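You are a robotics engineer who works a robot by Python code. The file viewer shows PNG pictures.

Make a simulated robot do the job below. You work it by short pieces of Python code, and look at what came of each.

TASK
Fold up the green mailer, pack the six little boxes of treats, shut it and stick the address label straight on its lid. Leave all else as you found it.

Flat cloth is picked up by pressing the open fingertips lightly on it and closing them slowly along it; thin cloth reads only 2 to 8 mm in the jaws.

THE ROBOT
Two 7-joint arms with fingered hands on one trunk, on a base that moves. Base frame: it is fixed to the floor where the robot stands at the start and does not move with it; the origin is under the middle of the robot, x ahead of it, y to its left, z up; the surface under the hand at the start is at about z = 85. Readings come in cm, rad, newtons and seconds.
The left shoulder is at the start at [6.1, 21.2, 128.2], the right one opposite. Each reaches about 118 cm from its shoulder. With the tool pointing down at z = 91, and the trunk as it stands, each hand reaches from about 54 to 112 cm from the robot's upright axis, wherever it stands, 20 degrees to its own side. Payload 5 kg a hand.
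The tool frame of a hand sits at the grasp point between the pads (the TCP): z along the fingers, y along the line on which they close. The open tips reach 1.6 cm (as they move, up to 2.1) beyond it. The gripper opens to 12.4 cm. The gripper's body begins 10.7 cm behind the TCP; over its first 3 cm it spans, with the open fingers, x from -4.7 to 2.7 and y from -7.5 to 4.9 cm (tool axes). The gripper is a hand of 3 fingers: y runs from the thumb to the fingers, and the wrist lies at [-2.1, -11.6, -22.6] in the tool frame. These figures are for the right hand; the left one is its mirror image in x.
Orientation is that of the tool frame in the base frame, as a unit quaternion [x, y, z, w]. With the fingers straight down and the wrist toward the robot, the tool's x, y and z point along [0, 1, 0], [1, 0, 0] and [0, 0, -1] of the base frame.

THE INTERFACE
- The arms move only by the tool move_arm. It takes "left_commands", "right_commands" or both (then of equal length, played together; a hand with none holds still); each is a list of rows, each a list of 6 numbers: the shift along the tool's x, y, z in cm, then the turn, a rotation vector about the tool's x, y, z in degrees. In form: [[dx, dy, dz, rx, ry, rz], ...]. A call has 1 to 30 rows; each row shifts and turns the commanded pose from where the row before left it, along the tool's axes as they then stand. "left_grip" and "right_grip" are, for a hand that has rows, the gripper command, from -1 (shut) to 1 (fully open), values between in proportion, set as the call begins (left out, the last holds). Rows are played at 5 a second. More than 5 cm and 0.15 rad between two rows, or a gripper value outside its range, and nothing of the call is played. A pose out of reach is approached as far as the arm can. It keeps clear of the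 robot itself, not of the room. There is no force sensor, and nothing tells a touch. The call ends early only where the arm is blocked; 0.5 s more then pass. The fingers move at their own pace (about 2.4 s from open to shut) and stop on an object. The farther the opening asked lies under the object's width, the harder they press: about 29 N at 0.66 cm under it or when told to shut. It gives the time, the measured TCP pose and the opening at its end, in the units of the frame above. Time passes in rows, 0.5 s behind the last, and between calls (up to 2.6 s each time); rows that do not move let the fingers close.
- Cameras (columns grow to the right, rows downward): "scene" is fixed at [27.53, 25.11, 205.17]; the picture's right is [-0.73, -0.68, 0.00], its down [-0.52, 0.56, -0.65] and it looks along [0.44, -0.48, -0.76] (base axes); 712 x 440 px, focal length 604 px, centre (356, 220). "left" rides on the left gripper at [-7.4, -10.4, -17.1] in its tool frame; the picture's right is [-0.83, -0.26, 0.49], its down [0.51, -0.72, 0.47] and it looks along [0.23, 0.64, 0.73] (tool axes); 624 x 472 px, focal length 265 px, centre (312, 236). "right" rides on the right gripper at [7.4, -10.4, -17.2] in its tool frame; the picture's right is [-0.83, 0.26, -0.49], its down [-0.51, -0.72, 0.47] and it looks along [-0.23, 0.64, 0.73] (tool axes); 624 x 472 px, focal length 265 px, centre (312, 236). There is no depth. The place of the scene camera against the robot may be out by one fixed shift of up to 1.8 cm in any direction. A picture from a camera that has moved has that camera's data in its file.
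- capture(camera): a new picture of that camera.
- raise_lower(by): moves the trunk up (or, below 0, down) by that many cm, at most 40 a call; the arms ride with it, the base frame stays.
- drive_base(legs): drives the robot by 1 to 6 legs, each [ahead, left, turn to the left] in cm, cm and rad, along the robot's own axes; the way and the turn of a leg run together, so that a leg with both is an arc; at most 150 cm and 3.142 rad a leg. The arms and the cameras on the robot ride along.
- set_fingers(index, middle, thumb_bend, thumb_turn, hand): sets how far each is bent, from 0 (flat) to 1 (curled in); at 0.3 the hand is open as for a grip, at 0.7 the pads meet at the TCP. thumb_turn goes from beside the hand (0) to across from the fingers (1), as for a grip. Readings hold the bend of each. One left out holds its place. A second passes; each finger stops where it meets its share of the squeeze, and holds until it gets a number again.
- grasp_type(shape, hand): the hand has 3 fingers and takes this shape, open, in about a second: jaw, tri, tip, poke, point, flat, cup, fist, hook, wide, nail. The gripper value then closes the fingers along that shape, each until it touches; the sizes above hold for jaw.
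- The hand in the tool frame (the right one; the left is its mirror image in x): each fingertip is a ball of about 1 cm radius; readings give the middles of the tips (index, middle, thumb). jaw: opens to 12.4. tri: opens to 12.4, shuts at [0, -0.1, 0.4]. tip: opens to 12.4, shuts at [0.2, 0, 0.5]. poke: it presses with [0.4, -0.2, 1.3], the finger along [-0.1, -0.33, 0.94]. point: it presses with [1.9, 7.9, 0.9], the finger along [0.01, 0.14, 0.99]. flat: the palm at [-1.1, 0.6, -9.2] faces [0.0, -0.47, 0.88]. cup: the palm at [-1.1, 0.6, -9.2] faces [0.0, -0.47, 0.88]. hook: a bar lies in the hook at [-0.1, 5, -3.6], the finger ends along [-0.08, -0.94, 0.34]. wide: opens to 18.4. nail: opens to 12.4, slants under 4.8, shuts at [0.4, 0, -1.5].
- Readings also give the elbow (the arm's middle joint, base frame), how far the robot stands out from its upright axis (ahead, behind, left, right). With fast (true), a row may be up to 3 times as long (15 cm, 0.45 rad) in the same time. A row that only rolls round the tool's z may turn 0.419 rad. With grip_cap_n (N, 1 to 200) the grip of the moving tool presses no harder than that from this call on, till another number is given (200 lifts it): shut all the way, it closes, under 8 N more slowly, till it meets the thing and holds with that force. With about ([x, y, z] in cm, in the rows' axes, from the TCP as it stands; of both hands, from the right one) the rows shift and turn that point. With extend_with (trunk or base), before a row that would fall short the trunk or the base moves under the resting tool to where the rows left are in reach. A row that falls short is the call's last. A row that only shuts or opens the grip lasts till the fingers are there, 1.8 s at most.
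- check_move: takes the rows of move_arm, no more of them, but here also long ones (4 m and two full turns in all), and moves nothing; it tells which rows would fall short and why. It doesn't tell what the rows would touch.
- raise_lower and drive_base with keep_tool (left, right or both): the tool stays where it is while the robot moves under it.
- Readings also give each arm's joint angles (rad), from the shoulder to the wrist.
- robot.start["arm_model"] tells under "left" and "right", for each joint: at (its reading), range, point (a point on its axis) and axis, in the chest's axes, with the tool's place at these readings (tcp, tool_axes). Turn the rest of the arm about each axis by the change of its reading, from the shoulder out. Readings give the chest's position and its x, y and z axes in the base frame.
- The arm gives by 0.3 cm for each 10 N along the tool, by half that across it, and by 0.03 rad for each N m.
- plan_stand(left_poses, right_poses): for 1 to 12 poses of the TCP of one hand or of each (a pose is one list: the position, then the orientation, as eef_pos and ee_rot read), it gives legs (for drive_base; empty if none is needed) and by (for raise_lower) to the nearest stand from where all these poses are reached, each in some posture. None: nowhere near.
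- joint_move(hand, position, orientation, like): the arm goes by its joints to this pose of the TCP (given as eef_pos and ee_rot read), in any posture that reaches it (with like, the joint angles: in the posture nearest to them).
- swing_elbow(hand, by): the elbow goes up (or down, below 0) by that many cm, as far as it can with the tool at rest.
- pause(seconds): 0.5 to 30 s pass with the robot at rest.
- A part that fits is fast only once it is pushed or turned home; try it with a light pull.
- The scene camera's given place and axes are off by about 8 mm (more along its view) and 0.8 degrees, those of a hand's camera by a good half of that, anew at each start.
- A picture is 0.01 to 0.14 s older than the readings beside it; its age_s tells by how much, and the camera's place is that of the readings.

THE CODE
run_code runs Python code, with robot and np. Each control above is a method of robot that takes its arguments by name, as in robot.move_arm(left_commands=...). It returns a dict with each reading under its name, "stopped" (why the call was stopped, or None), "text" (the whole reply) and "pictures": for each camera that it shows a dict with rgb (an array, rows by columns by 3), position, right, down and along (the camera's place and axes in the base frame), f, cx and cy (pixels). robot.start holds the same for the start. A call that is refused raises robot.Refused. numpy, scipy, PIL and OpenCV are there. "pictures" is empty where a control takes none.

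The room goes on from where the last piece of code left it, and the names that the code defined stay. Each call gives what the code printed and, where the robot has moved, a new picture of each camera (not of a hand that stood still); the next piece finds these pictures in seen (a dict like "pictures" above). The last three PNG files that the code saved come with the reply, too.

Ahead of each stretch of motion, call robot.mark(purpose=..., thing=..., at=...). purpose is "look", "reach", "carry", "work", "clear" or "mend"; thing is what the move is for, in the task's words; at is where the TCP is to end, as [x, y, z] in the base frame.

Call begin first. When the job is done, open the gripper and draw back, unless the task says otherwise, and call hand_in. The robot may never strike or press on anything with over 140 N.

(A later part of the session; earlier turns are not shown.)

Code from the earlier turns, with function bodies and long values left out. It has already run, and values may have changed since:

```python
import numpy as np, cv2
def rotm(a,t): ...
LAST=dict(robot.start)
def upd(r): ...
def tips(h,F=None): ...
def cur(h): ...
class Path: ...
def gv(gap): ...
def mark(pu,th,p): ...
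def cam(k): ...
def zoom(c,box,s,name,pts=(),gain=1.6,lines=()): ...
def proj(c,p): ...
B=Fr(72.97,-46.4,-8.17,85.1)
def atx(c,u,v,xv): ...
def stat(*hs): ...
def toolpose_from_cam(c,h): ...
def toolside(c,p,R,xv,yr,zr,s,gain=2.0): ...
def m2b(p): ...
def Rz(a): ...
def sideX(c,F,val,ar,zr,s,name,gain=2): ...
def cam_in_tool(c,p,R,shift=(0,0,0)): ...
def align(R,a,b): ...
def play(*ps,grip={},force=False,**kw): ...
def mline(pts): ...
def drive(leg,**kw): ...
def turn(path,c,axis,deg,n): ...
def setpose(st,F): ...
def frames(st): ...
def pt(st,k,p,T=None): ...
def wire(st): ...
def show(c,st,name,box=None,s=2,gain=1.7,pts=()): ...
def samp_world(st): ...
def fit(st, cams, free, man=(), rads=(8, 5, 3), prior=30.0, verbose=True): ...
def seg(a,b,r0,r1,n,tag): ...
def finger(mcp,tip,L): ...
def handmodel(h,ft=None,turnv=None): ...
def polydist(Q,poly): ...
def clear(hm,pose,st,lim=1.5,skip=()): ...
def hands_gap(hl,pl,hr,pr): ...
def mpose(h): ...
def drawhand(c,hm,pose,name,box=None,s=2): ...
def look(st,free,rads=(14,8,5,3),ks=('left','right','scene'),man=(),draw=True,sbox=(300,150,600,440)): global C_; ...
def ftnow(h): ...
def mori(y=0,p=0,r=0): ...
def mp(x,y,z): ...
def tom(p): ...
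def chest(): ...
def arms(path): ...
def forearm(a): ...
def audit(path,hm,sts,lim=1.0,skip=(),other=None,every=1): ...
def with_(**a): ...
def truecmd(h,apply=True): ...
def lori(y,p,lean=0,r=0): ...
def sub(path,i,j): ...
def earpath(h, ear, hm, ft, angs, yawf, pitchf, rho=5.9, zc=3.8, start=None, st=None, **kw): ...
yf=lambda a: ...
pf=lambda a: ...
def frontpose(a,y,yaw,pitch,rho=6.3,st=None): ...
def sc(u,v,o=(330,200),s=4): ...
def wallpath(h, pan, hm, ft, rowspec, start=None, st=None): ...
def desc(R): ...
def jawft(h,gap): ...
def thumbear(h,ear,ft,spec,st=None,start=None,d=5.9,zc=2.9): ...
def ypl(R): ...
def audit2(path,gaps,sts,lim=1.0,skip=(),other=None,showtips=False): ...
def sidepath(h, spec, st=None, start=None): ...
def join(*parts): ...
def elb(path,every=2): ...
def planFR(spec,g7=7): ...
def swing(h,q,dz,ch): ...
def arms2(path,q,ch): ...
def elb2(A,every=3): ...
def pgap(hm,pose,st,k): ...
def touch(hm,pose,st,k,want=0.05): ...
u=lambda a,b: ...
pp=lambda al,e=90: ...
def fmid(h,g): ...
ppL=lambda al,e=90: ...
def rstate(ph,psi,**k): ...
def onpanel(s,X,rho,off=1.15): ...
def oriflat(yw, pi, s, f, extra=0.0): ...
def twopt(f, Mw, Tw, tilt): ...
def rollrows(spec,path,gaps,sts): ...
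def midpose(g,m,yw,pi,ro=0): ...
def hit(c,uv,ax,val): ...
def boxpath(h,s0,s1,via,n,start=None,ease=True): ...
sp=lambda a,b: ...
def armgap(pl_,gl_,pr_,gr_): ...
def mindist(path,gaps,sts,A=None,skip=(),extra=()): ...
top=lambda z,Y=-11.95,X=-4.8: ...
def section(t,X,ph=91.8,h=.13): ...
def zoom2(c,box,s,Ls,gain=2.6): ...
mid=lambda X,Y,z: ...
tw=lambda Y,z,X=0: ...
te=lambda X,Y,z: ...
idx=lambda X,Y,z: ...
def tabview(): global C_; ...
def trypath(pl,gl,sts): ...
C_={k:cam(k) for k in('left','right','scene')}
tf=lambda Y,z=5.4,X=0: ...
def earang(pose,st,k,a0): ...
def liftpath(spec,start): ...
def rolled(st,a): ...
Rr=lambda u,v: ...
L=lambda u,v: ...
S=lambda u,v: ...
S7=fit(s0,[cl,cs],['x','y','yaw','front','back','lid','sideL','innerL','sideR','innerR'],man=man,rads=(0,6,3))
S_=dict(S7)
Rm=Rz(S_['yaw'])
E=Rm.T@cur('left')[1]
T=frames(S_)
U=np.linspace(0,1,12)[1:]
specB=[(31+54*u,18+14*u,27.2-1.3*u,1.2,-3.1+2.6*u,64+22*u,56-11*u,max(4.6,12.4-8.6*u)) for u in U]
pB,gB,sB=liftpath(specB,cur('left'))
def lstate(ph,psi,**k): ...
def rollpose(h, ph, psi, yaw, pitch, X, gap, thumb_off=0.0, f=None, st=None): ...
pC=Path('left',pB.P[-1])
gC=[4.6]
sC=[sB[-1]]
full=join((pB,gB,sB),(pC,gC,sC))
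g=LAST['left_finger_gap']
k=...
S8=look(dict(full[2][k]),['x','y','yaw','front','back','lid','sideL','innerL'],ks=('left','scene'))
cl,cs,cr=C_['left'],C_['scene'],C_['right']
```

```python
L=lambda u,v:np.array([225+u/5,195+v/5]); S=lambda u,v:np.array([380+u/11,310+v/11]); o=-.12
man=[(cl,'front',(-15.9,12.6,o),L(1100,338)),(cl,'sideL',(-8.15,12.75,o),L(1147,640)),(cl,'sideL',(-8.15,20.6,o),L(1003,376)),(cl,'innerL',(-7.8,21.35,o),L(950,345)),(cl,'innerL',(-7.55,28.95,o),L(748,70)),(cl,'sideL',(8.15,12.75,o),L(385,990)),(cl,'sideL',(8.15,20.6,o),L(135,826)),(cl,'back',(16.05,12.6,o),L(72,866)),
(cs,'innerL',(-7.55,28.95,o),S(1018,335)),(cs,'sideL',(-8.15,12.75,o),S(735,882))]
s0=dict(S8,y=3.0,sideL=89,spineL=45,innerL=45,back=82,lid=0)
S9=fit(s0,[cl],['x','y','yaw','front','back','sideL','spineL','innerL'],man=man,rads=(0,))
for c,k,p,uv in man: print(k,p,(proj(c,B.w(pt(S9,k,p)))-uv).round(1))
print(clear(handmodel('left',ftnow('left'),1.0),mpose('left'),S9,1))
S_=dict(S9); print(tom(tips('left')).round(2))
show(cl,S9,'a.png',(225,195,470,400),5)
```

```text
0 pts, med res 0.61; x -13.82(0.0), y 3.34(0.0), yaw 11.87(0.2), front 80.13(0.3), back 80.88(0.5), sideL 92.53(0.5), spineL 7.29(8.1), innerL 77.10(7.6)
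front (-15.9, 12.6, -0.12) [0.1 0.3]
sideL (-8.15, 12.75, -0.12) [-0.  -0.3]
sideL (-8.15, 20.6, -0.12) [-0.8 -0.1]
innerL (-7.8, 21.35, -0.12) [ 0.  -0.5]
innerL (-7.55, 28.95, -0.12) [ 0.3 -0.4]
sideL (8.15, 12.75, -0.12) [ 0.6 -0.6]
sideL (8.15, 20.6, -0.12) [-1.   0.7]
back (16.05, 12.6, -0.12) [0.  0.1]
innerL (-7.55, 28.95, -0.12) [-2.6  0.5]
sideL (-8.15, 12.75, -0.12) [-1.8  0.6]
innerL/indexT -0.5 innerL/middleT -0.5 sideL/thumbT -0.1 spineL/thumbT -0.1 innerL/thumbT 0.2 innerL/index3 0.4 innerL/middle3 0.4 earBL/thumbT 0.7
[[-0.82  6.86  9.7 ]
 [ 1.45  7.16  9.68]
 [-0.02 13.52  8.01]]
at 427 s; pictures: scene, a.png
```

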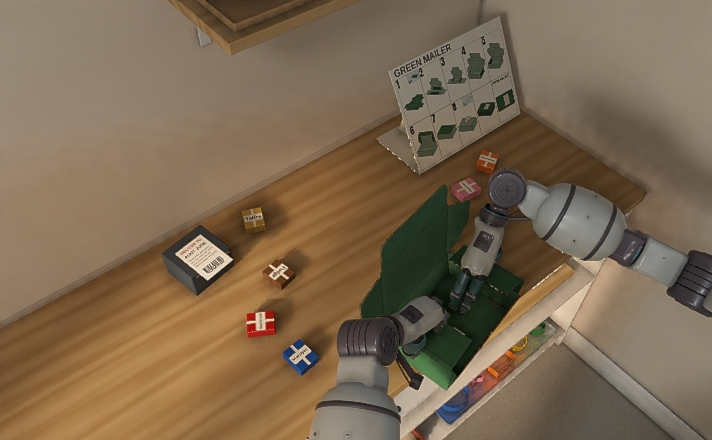

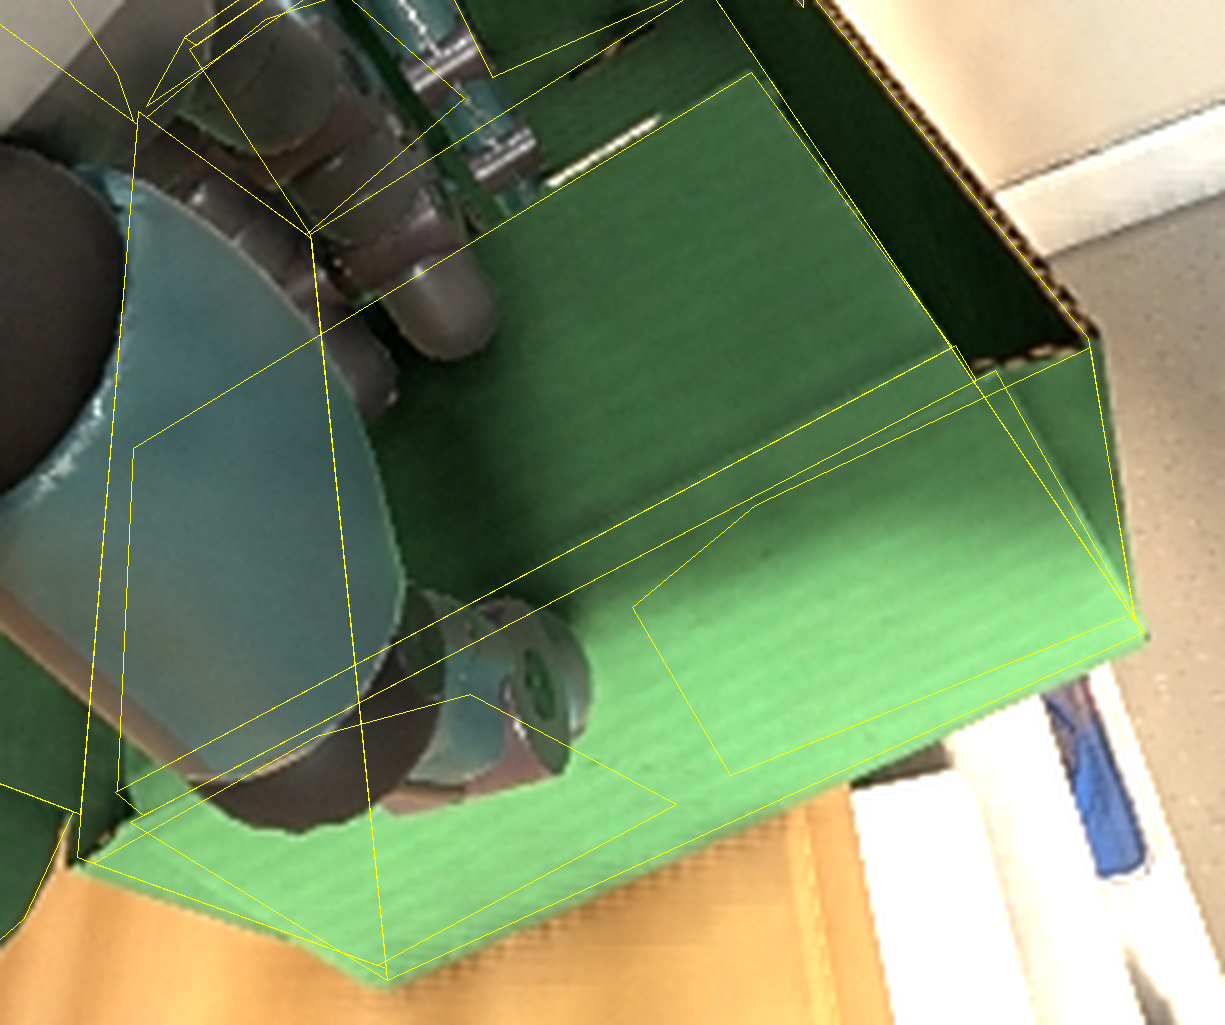

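```python
Rm=Rz(S_['yaw']); fL=ftnow('left'); print(fL.round(2))
pC=Path('left'); gC=[4.6]; sC=[S_]
for ph,psi,yw,pi,X,off in [(88.5,88,91,12,0.4,0),(88.5,98,91.5,9,0.5,0),(88.5,108,92,5,0.6,0),(88.5,118,92.5,2,0.7,0),(88.5,127,93,0,0.7,0),(89,135,93,0,0.7,0),(89,142,93,0,0.7,0)]:
    P,s,rho=rollpose('left',ph,psi,yw,pi,X,4.6,off,f=fL); pC.P.append(P); gC.append(4.6); sC.append(s); print(psi,round(rho,1),tom(fL@P[1].T+P[0]).round(2).tolist())
audit2(pC,gC,sC,1.0)
mark('work','left inner wall of the green mailer',pC.P[-1][0])
play(sub(pC,0,3)); stat('left')
C_={k:cam(k) for k in('left','right','scene')}
show(C_['left'],sC[3],'a.png',(225,170,490,400),4); zoom(C_['right'],(300,40,470,190),7,'c.png',(),2.2,())
```

```text
[[-0.89  3.25  0.6 ]
 [ 1.61  3.29  0.61]
 [-0.02 -3.38  0.46]]
88 4.9 [[-0.85, 7.64, 9.79], [1.65, 7.55, 9.78], [0.14, 14.14, 8.54]]
98 4.7 [[-0.75, 7.58, 8.9], [1.75, 7.47, 8.9], [0.3, 14.13, 8.0]]
108 4.7 [[-0.65, 7.53, 8.01], [1.85, 7.4, 8.0], [0.46, 14.12, 7.56]]
118 4.8 [[-0.55, 7.51, 7.06], [1.95, 7.36, 7.04], [0.62, 14.1, 6.96]]
127 5.1 [[-0.55, 7.51, 6.09], [1.95, 7.33, 6.08], [0.68, 14.08, 6.22]]
135 5.6 [[-0.55, 7.43, 5.06], [1.95, 7.26, 5.05], [0.68, 14.01, 5.2]]
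142 6.3 [[-0.55, 7.41, 3.92], [1.95, 7.24, 3.9], [0.68, 13.99, 4.05]]
0  el [-49.  60.  22.] m0.63     innerL/indexT -0.4 innerL/middleT -0.4 sideL/thumbT -0.1 spineL/thumbT -0.1 innerL/thumbT 0.1 innerL/index3 0.5 innerL/middle3 0.5 earFL/thumbT 0.7 
1  el [-49.  60.  22.] m0.63     innerL/indexT 0.2 innerL/middleT 0.2 sideL/thumbT 0.2 spineL/thumbT 0.2 innerL/thumbT 0.6 
2  el [-48.  60.  22.] m0.64     sideL/thumbT 0.0 spineL/thumbT 0.0 innerL/indexT 0.2 innerL/middleT 0.2 innerL/thumbT 0.6 earBL/thumbT 0.9 
3  el [-46.  59.  23.] m0.65     sideL/thumbT 0.0 spineL/thumbT 0.0 innerL/indexT 0.2 innerL/middleT 0.2 earBL/thumbT 0.6 innerL/thumbT 0.7 sideL/thumb3 0.9 spineL/thumb3 0.9 
4  el [-45.  58.  23.] m0.67     sideL/thumbT 0.0 innerL/indexT 0.2 innerL/middleT 0.2 spineL/thumbT 0.3 earBL/thumbT 0.4 sideL/thumb3 0.5 spineL/thumb3 0.5 
5  el [-45.  58.  23.] m0.68     sideL/thumbT 0.0 innerL/indexT 0.2 innerL/middleT 0.2 earBL/thumbT 0.3 sideL/thumb3 0.4 spineL/thumb3 0.4 earBL/thumb3 0.8 spineL/thumbT 0.8 
6  el [-45.  58.  23.] m0.69     sideL/thumbT 0.0 earBL/thumbT 0.2 innerL/indexT 0.2 innerL/middleT 0.2 sideL/thumb3 0.4 earBL/thumb3 0.6 sideL/thumb2 0.8 spineL/thumb2 0.8 
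7  el [-45.  58.  22.] m0.70     sideL/thumbT 0.0 earBL/thumbT 0.1 innerL/indexT 0.1 innerL/middleT 0.3 sideL/thumb3 0.4 earBL/thumb3 0.5 sideL/thumb2 0.8 earFL/thumbT 0.9 
left tcp [-15.68  13.93   8.4 ] dev [ 0.   -0.03  0.08] rot dev [-0.32 -0.44 -0.08] gap 4.62 [0.55, 0.55, 0.55, 1.0]
   tips [[-16.03, 10.63, 8.24], [-13.63, 10.92, 8.37], [-16.29, 17.26, 7.64]] elbow [-46.  59.  23.] q [ 0.96  0.71 -0.88  1.86  1.38 -1.13 -0.58]
at 432 s; pictures: scene, left, a.png, c.png
```

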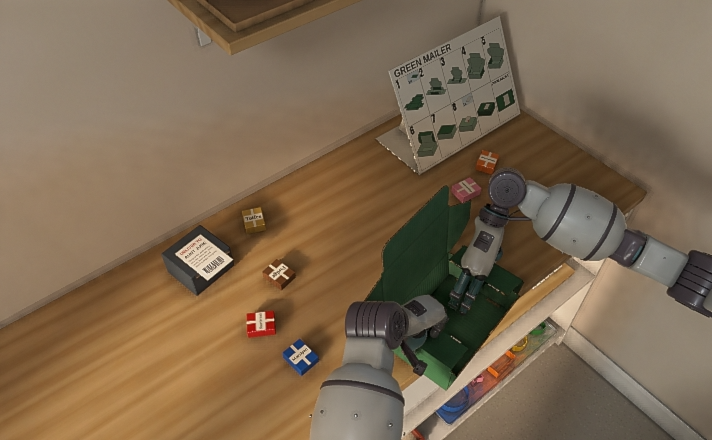

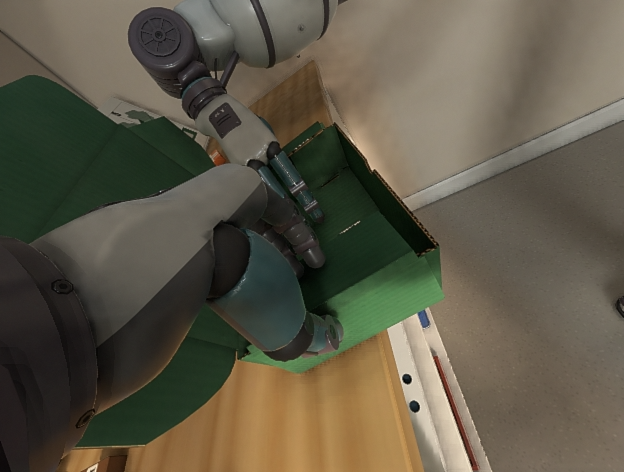

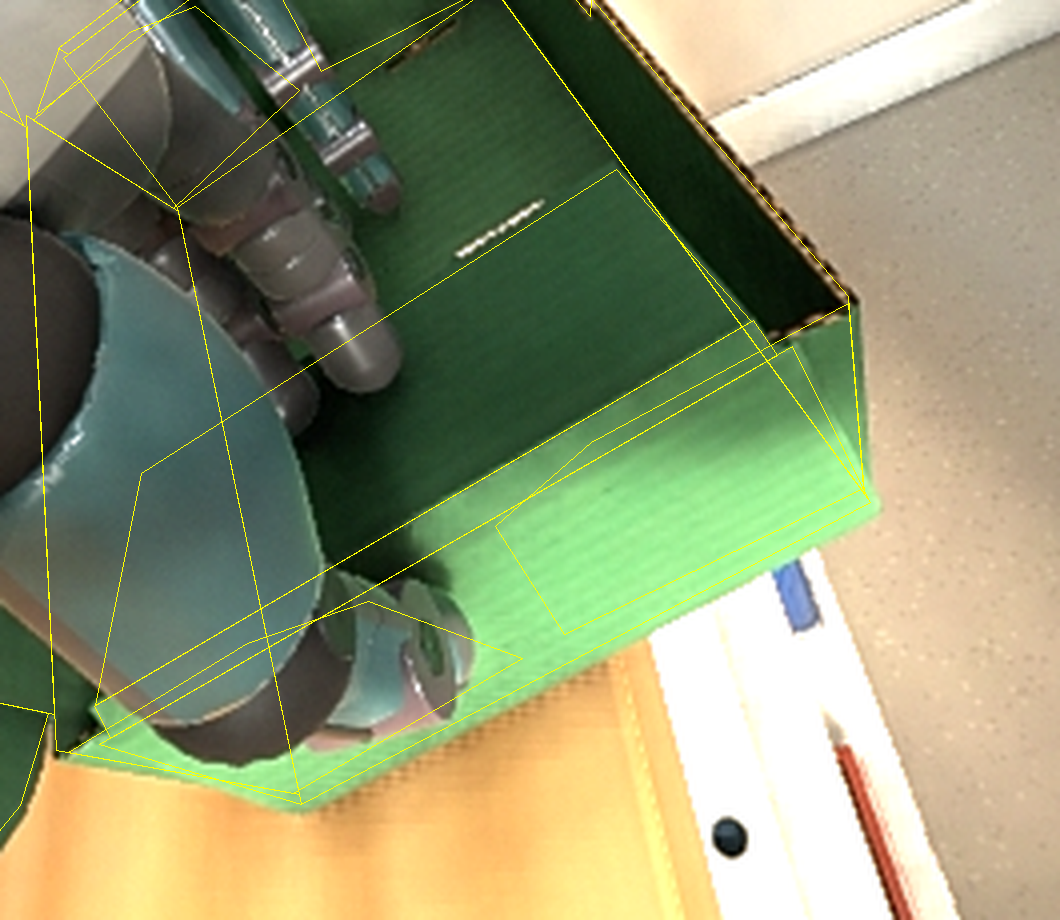

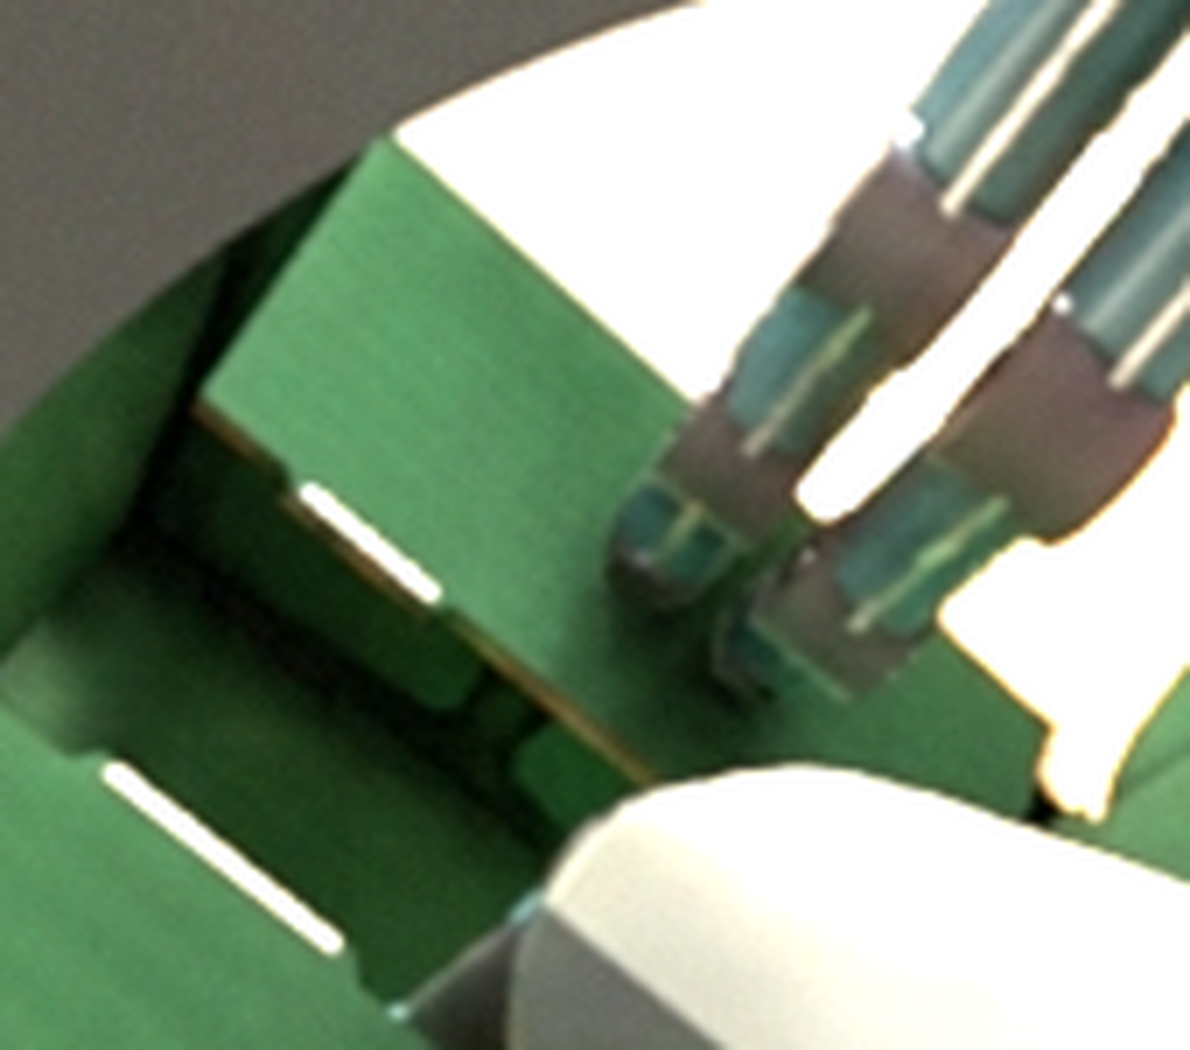

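```python
play(sub(pC,3,7)); stat('left'); print(tom(tips('left')).round(2))
C_={k:cam(k) for k in('left','right','scene')}
show(C_['left'],sC[7],'a.png',(215,140,480,380),4); zoom(C_['right'],(300,40,470,190),7,'c.png',(),2.2,())
```

```text
left tcp [-15.39  13.79   4.7 ] dev [ 0.11 -0.03  0.19] rot dev [-0.63 -0.44 -0.02] gap 4.7 [0.55, 0.54, 0.55, 1.0]
   tips [[-15.71, 10.44, 4.2], [-13.29, 10.55, 4.24], [-15.85, 17.2, 4.18]] elbow [-45.  58.  22.] q [ 0.98  0.68 -0.95  1.81  1.32 -1.16 -0.58]
[[-0.39  7.34  4.2 ]
 [ 2.    6.95  4.24]
 [ 0.86 13.98  4.18]]
at 438 s; pictures: scene, left, a.png, c.png
```

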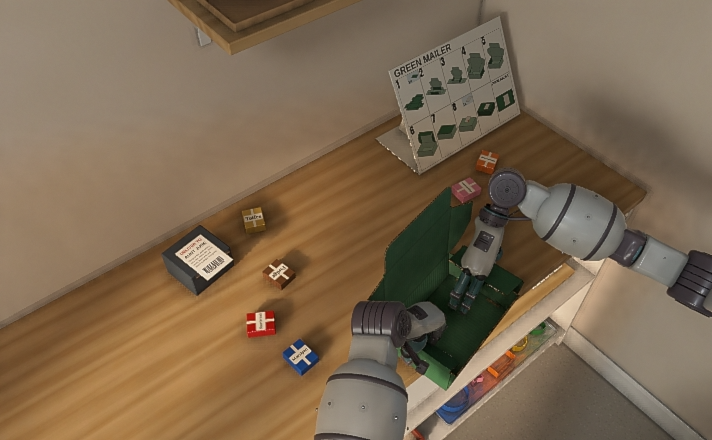

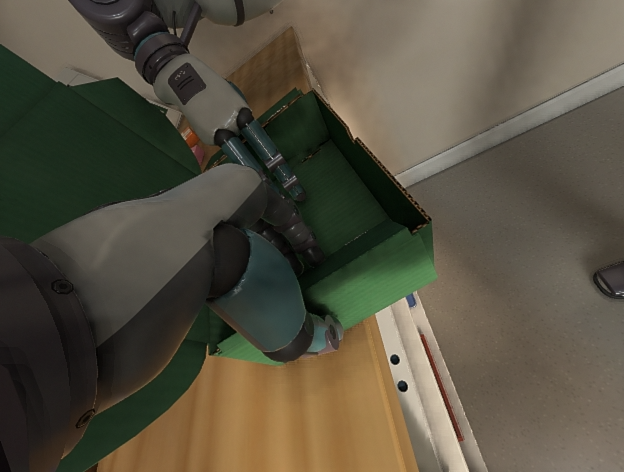

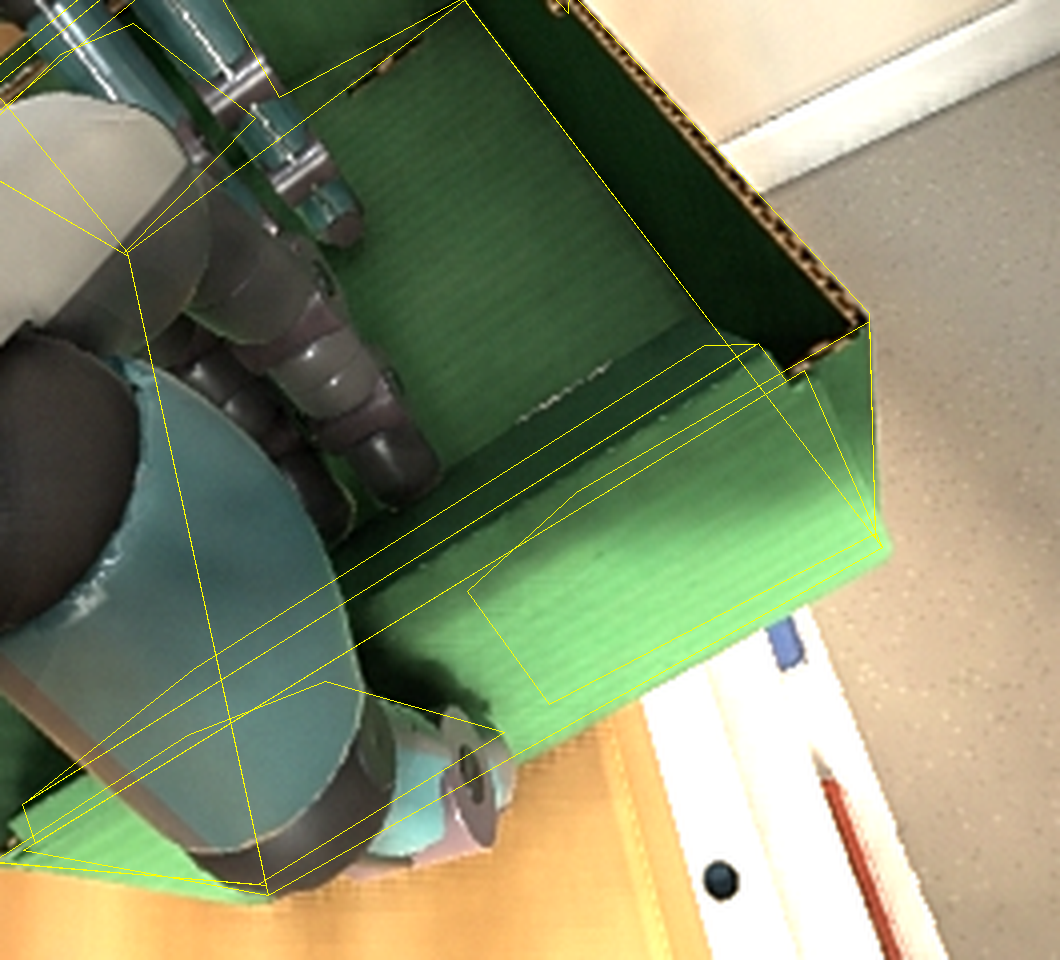

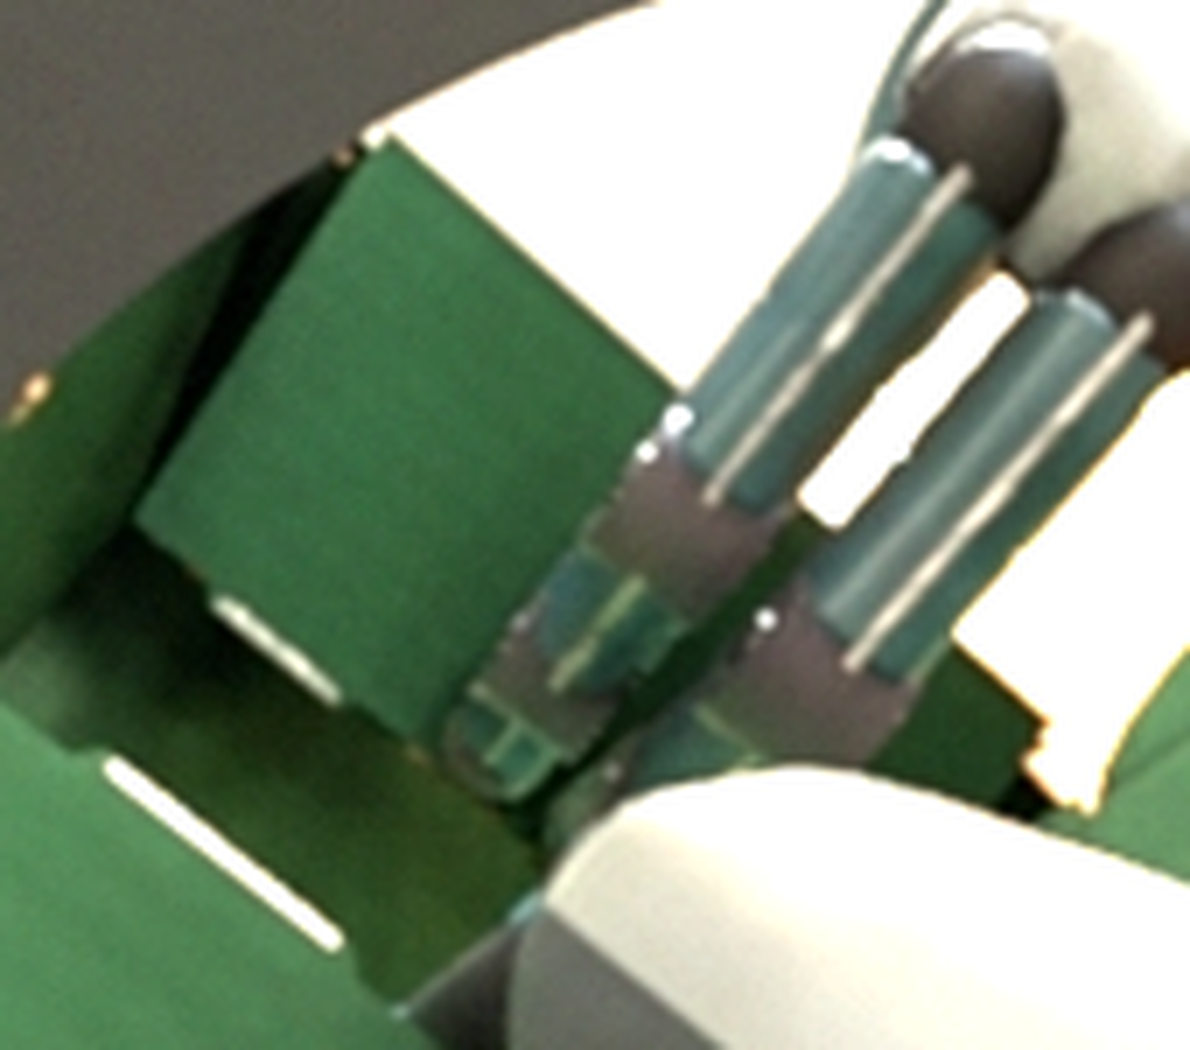

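```python
p0,R0=cur('left')
pl=Path('left').to(p0+Rm@[0,0.6,-0.15],n=4)
play(pl,grip={'left':-1},grip_cap_n=7); stat('left'); print(tom(tips('left')).round(2))
```

```text
left tcp [-15.6   14.32   4.7 ] dev [ 0.02 -0.09  0.34] rot dev [-0.74 -0.46  0.1 ] gap 4.7 [0.55, 0.53, 0.56, 1.0]
   tips [[-15.91, 10.9, 4.29], [-13.62, 10.95, 4.24], [-16.08, 17.49, 4.25]] elbow [-45.  58.  22.] q [ 0.98  0.69 -0.95  1.81  1.33 -1.15 -0.59]
[[-0.49  7.83  4.29]
 [ 1.76  7.41  4.24]
 [ 0.69 14.31  4.25]]
at 441 s; pictures: scene, left
```

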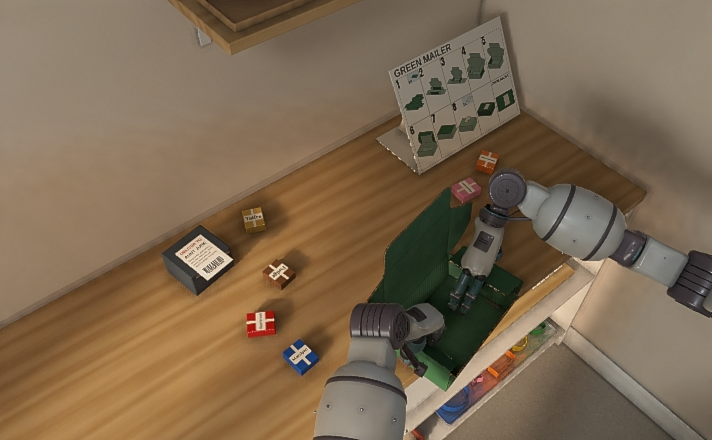

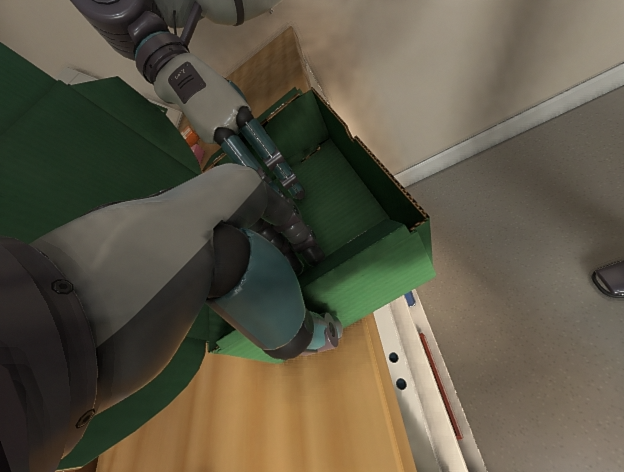

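```python
C_={k:cam(k) for k in('left','right','scene')}
cl,cs,cr=C_['left'],C_['scene'],C_['right']
zoom(cl,(350,190,450,300),11,'a.png',(),2.2,())
zoom(cl,(195,305,295,375),12,'b.png',(),2.2,())
zoom(cs,(400,315,480,395),13,'c.png',(),2.2,())
```

```text
at 444 s; pictures: a.png, b.png, c.png
```

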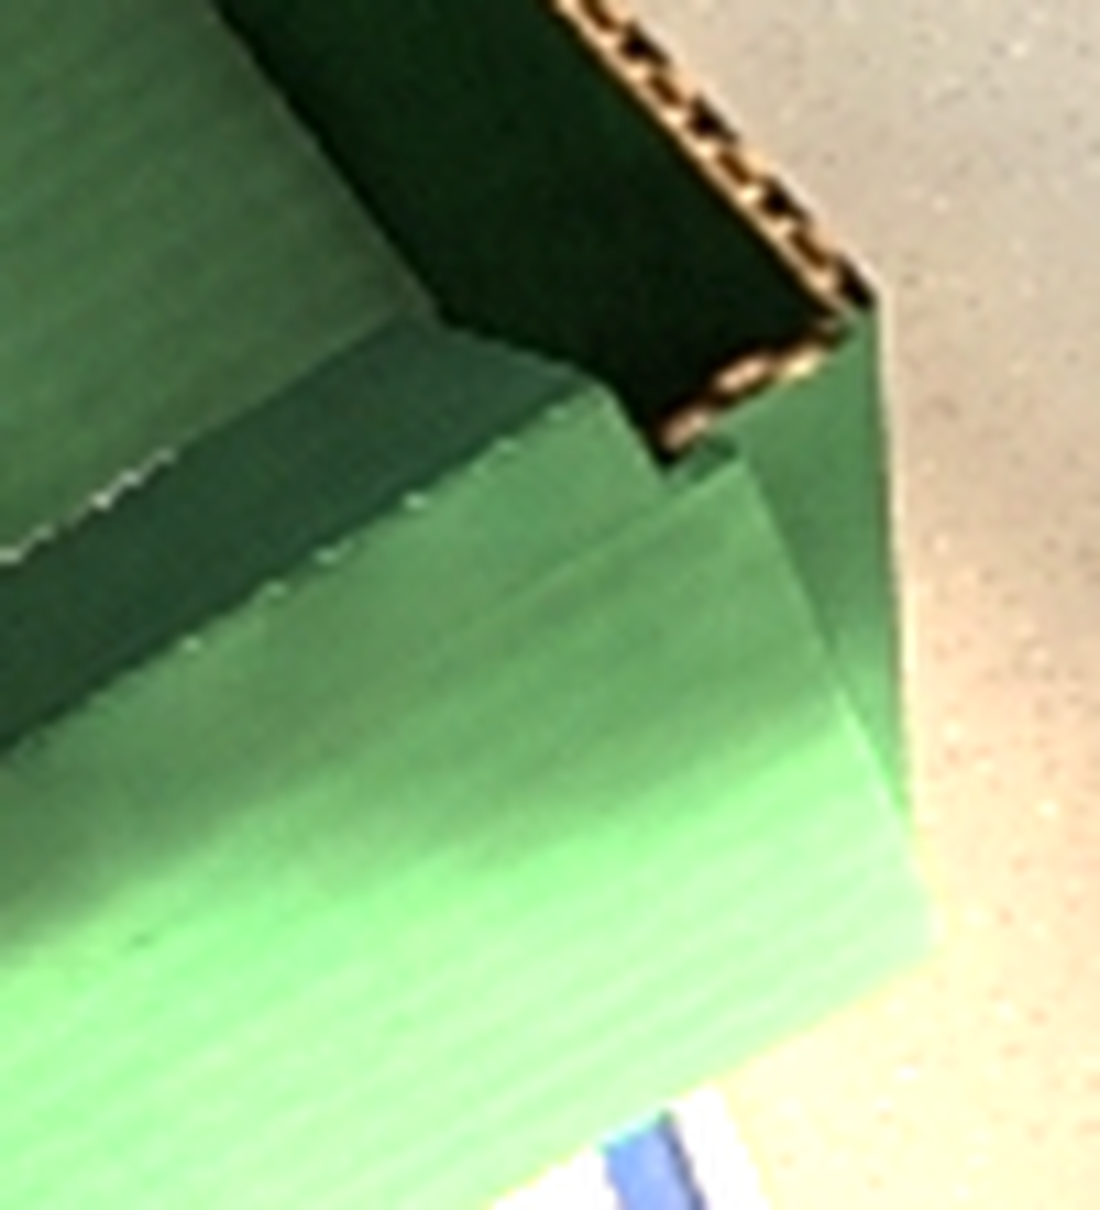

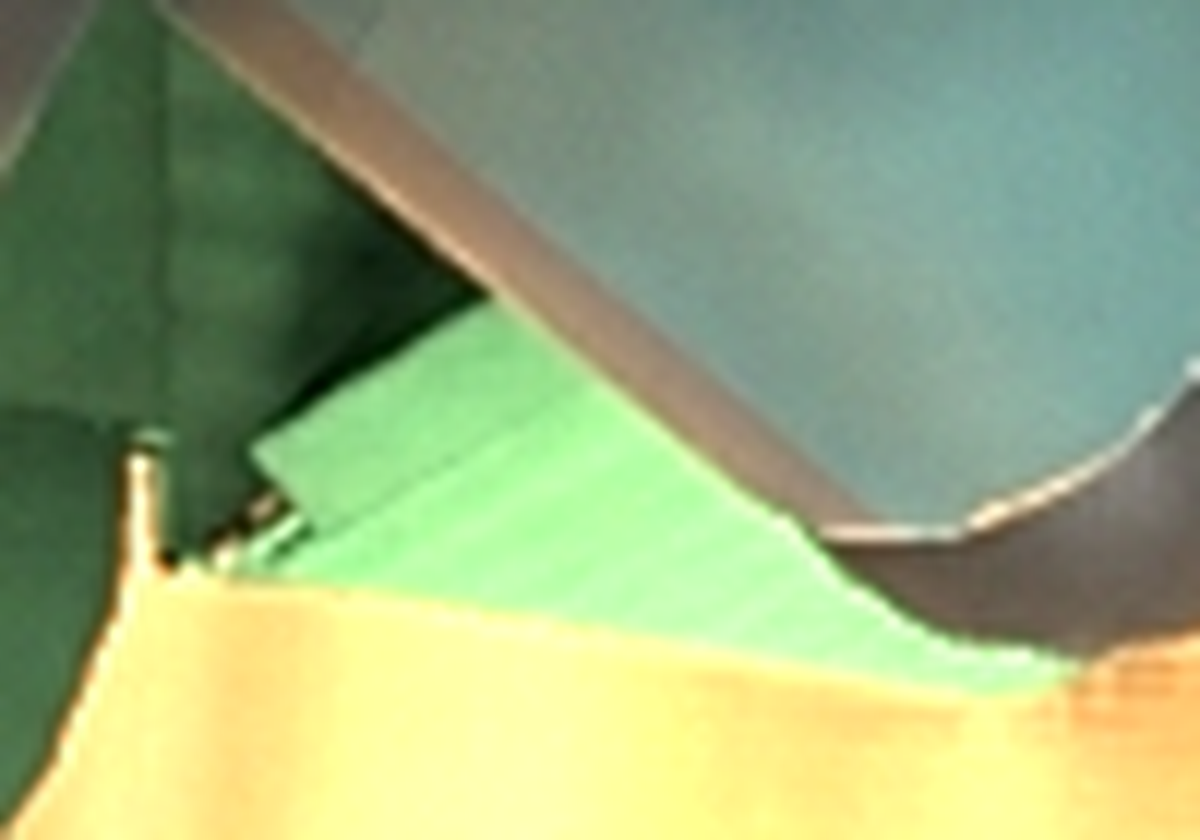

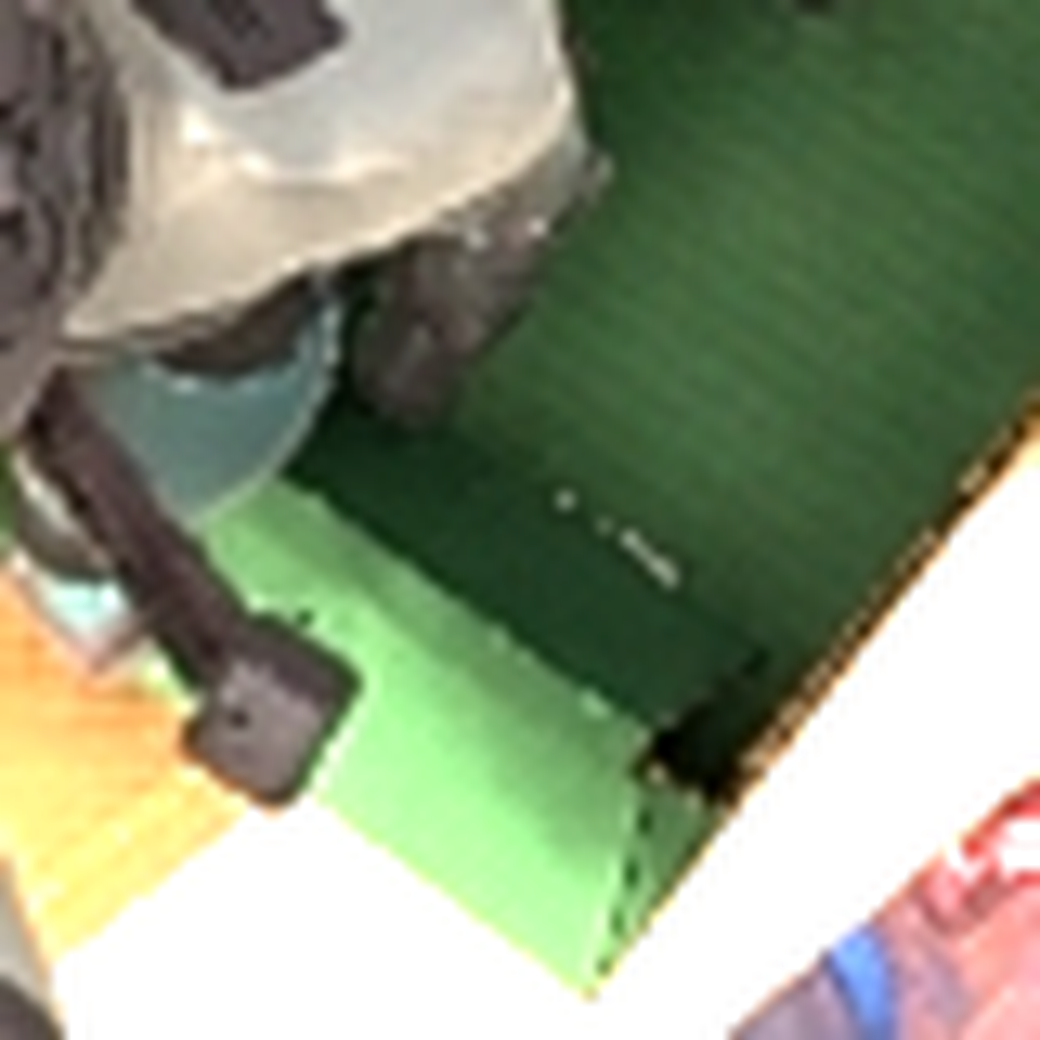

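```python
La=lambda u,v:np.array([350+u/11,190+v/11]); Lb=lambda u,v:np.array([195+u/12,305+v/12]); S=lambda u,v:np.array([400+u/13,315+v/13]); o=-.12
man=[(cl,'front',(-15.9,12.6,o),La(878,292)),(cl,'sideL',(-8.15,12.75,o),La(938,935)),(cl,'sideL',(-8.15,20.6,o),La(742,462)),(cl,'spineL',(-7.85,21.35,o),La(603,383)),(cl,'spineL',(-7.85,20.6,o),La(678,492)),(cl,'innerL',(-7.55,28.95,o),La(425,305)),
(cl,'sideL',(8.15,12.75,o),Lb(1000,703)),(cl,'spineL',(7.85,20.6,o),Lb(312,532)),(cl,'spineL',(7.85,21.35,o),Lb(250,448)),(cl,'back',(16.05,12.6,o),Lb(160,575)),
(cs,'innerL',(-7.55,28.95,o),S(757,648))]
s0=dict(S9,sideL=87,spineL=25,innerL=110)
S10=fit(s0,[cl],['x','y','yaw','front','back','sideL','spineL','innerL'],man=man,rads=(0,),prior=100.)
for c,k,p,uv in man: print(k,p,(proj(c,B.w(pt(S10,k,p)))-uv).round(1))
print(clear(handmodel('left',ftnow('left'),1.0),mpose('left'),S10,1))
S_=dict(S10); Rm=Rz(S_['yaw'])
for k,p in (('sideL',(0,20.6)),('spineL',(0,21.35)),('innerL',(0,28.95)),('earFL',(-15.35,17.8)),('earBL',(15.35,17.8))): print(k,tom(pt(dict(S10,earFL=89,earBL=89),k,p)).round(2))
show(cl,dict(S10,earFL=89,earBL=89),'a.png',(195,170,460,380),4)
```

```text
0 pts, med res 0.39; x -13.97(0.0), y 3.64(0.0), yaw 11.70(0.1), front 81.61(0.4), back 81.18(0.5), sideL 88.00(0.4), spineL 37.52(5.5), innerL 101.47(5.3)
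front (-15.9, 12.6, -0.12) [0.2 0.5]
sideL (-8.15, 12.75, -0.12) [-0.4  0.4]
sideL (-8.15, 20.6, -0.12) [-1.2  0.4]
spineL (-7.85, 21.35, -0.12) [ 0.5 -0.2]
spineL (-7.85, 20.6, -0.12) [-0.2 -0.5]
innerL (-7.55, 28.95, -0.12) [-2.4  0.2]
sideL (8.15, 12.75, -0.12) [ 3.4 -1.9]
spineL (7.85, 20.6, -0.12) [2.1 0.2]
spineL (7.85, 21.35, -0.12) [0.7 0.1]
back (16.05, 12.6, -0.12) [-0.1 -0.1]
innerL (-7.55, 28.95, -0.12) [0.1 0.4]
innerL/indexT -0.8 innerL/middleT -0.4 innerL/index3 0.1 sideL/thumbT 0.1 earBL/thumbT 0.2 sideL/thumb3 0.5 innerL/middle3 0.6 earBL/thumb3 0.7
sideL [-0.   13.02  7.95]
spineL [ 0.   12.59  8.56]
innerL [-0.   7.4  3. ]
earFL [-3.96 12.59  8.  ]
earBL [ 4.02 12.59  8.03]
at 447 s; pictures: scene, a.png
```

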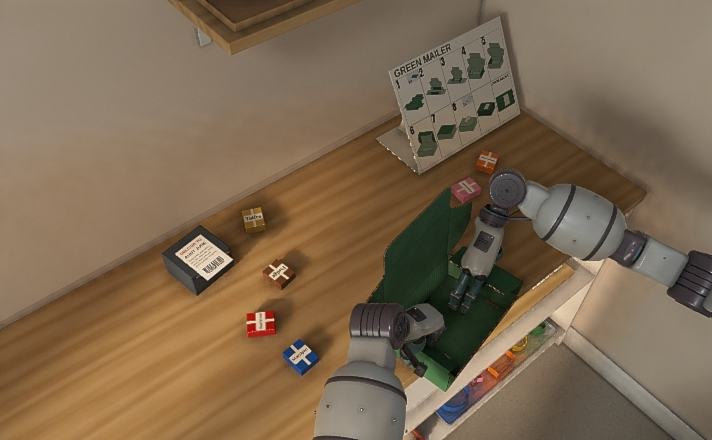

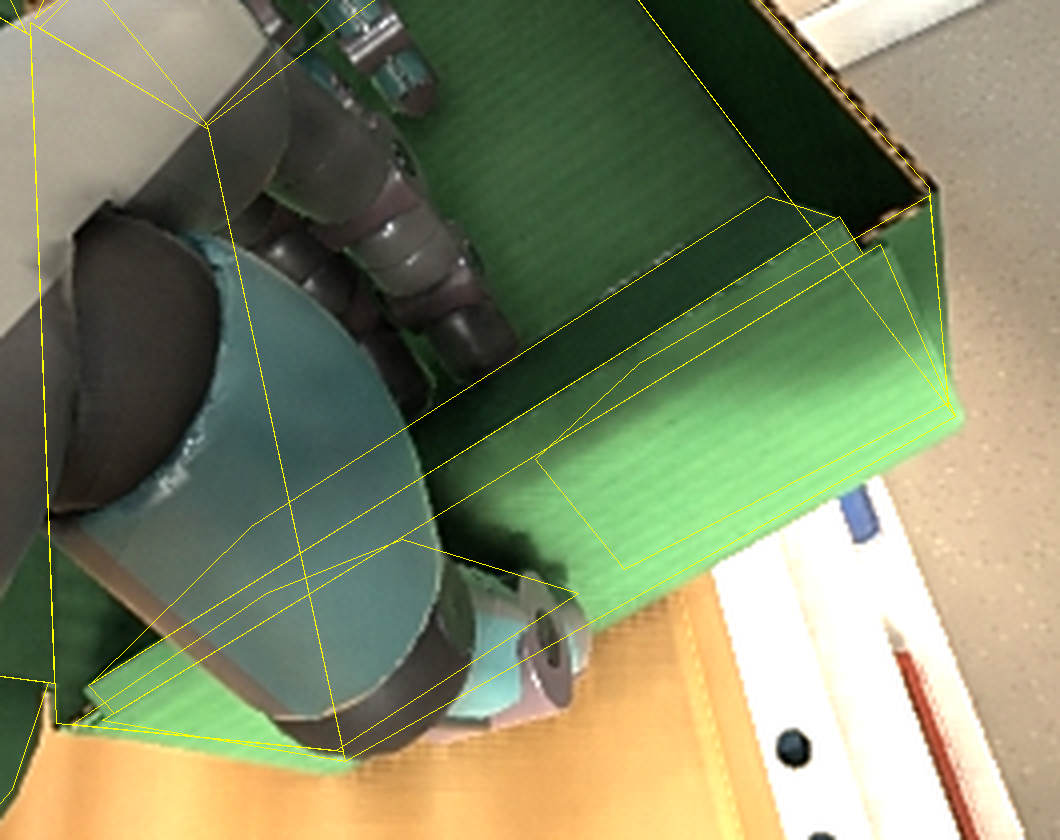

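```python
pr0,Rr0=cur('right'); p0,R0=cur('left')
pr=Path('right').to(pr0+Rm@[-2.5,0.3,13.5],rotm([0,0,1],np.radians(-8))@Rr0,via=[pr0+Rm@[0,0.3,8]],n=7)
pl=Path('left').to(p0+[0,0,0.25],n=2)
Sx=dict(S_,sideR=60,spineR=60,innerR=45,lid=0)
audit2(pr,[12.4],[Sx],1.5)
```

```text
0  el [-46. -36.  18.] m0.37  tab middleT 0.0   innerR/index1 -0.4 base/middleT -0.1 innerR/thumb1 -0.1 spineR/thumb1 -0.1 base/indexT -0.0 innerR/middle1 0.0 sideR/thumb1 0.1 sideR/thumb2 0.1 
1  el [-46. -36.  18.] m0.36     innerR/index1 0.7 sideR/thumb2 0.7 spineR/thumb2 0.7 innerR/thumb2 0.9 innerR/middle1 1.1 sideR/thumb3 1.2 spineR/thumb3 1.2 innerR/thumb1 1.4 
2  el [-46. -36.  19.] m0.35     sideR/thumb2 1.4 sideR/thumb3 1.4 spineR/thumb2 1.4 spineR/thumb3 1.4 innerR/thumb2 1.5 innerR/thumb3 1.5 
3  el [-46. -37.  19.] m0.34      
4  el [-46. -37.  20.] m0.33      
5  el [-45. -38.  20.] m0.32      
6  el [-46. -38.  20.] m0.31      
7  el [-46. -39.  21.] m0.30
at 447 s; pictures: none, as the robot has not moved
```

```python
mark('clear','base of the green mailer',pr.P[-1][0])
play(pr,pl,grip_cap_n=14)
mark('work','left inner wall of the green mailer',cur('left')[0])
upd(robot.set_fingers(index=.72,middle=.72,thumb_bend=.69,hand='left')); stat()
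print(tom(tips('left')).round(2))
C_={k:cam(k) for k in('left','right','scene')}
zoom(C_['left'],(180,60,480,400),3,'a.png',(),1.9,()); zoom(C_['right'],(200,0,624,400),3,'b.png',(),1.9,()); zoom(C_['scene'],(330,170,550,430),4,'c.png',(),1.9,())
```

```text
left tcp [-15.53  14.52   4.82] dev [0.09 0.11 0.21] rot dev [-0.32 -0.16  0.1 ] gap 4.91 [0.54, 0.53, 0.61, 1.0]
   tips [[-16.02, 11.24, 4.18], [-13.43, 11.35, 4.14], [-16.01, 17.61, 4.34]] elbow [-46.  58.  23.] q [ 0.98  0.69 -0.95  1.81  1.33 -1.16 -0.59]
right tcp [-13.09  -8.88  14.95] dev [ 0.05 -0.14 -0.07] rot dev [-0.1  -0.13  0.36] gap 11.84 [0.3, 0.3, 0.17, 0.98]
   tips [[-15.08, -2.01, 14.56], [-12.56, -1.53, 14.42], [-12.01, -16.01, 14.73]] elbow [-46. -39.  21.] q [ 0.92  0.62 -0.5   1.72  1.47 -1.71 -1.  ]
[[-0.47  7.86  4.18]
 [ 2.1   7.44  4.14]
 [ 0.84 14.1   4.34]]
at 451 s; pictures: scene, right, a.png, b.png, c.png
```

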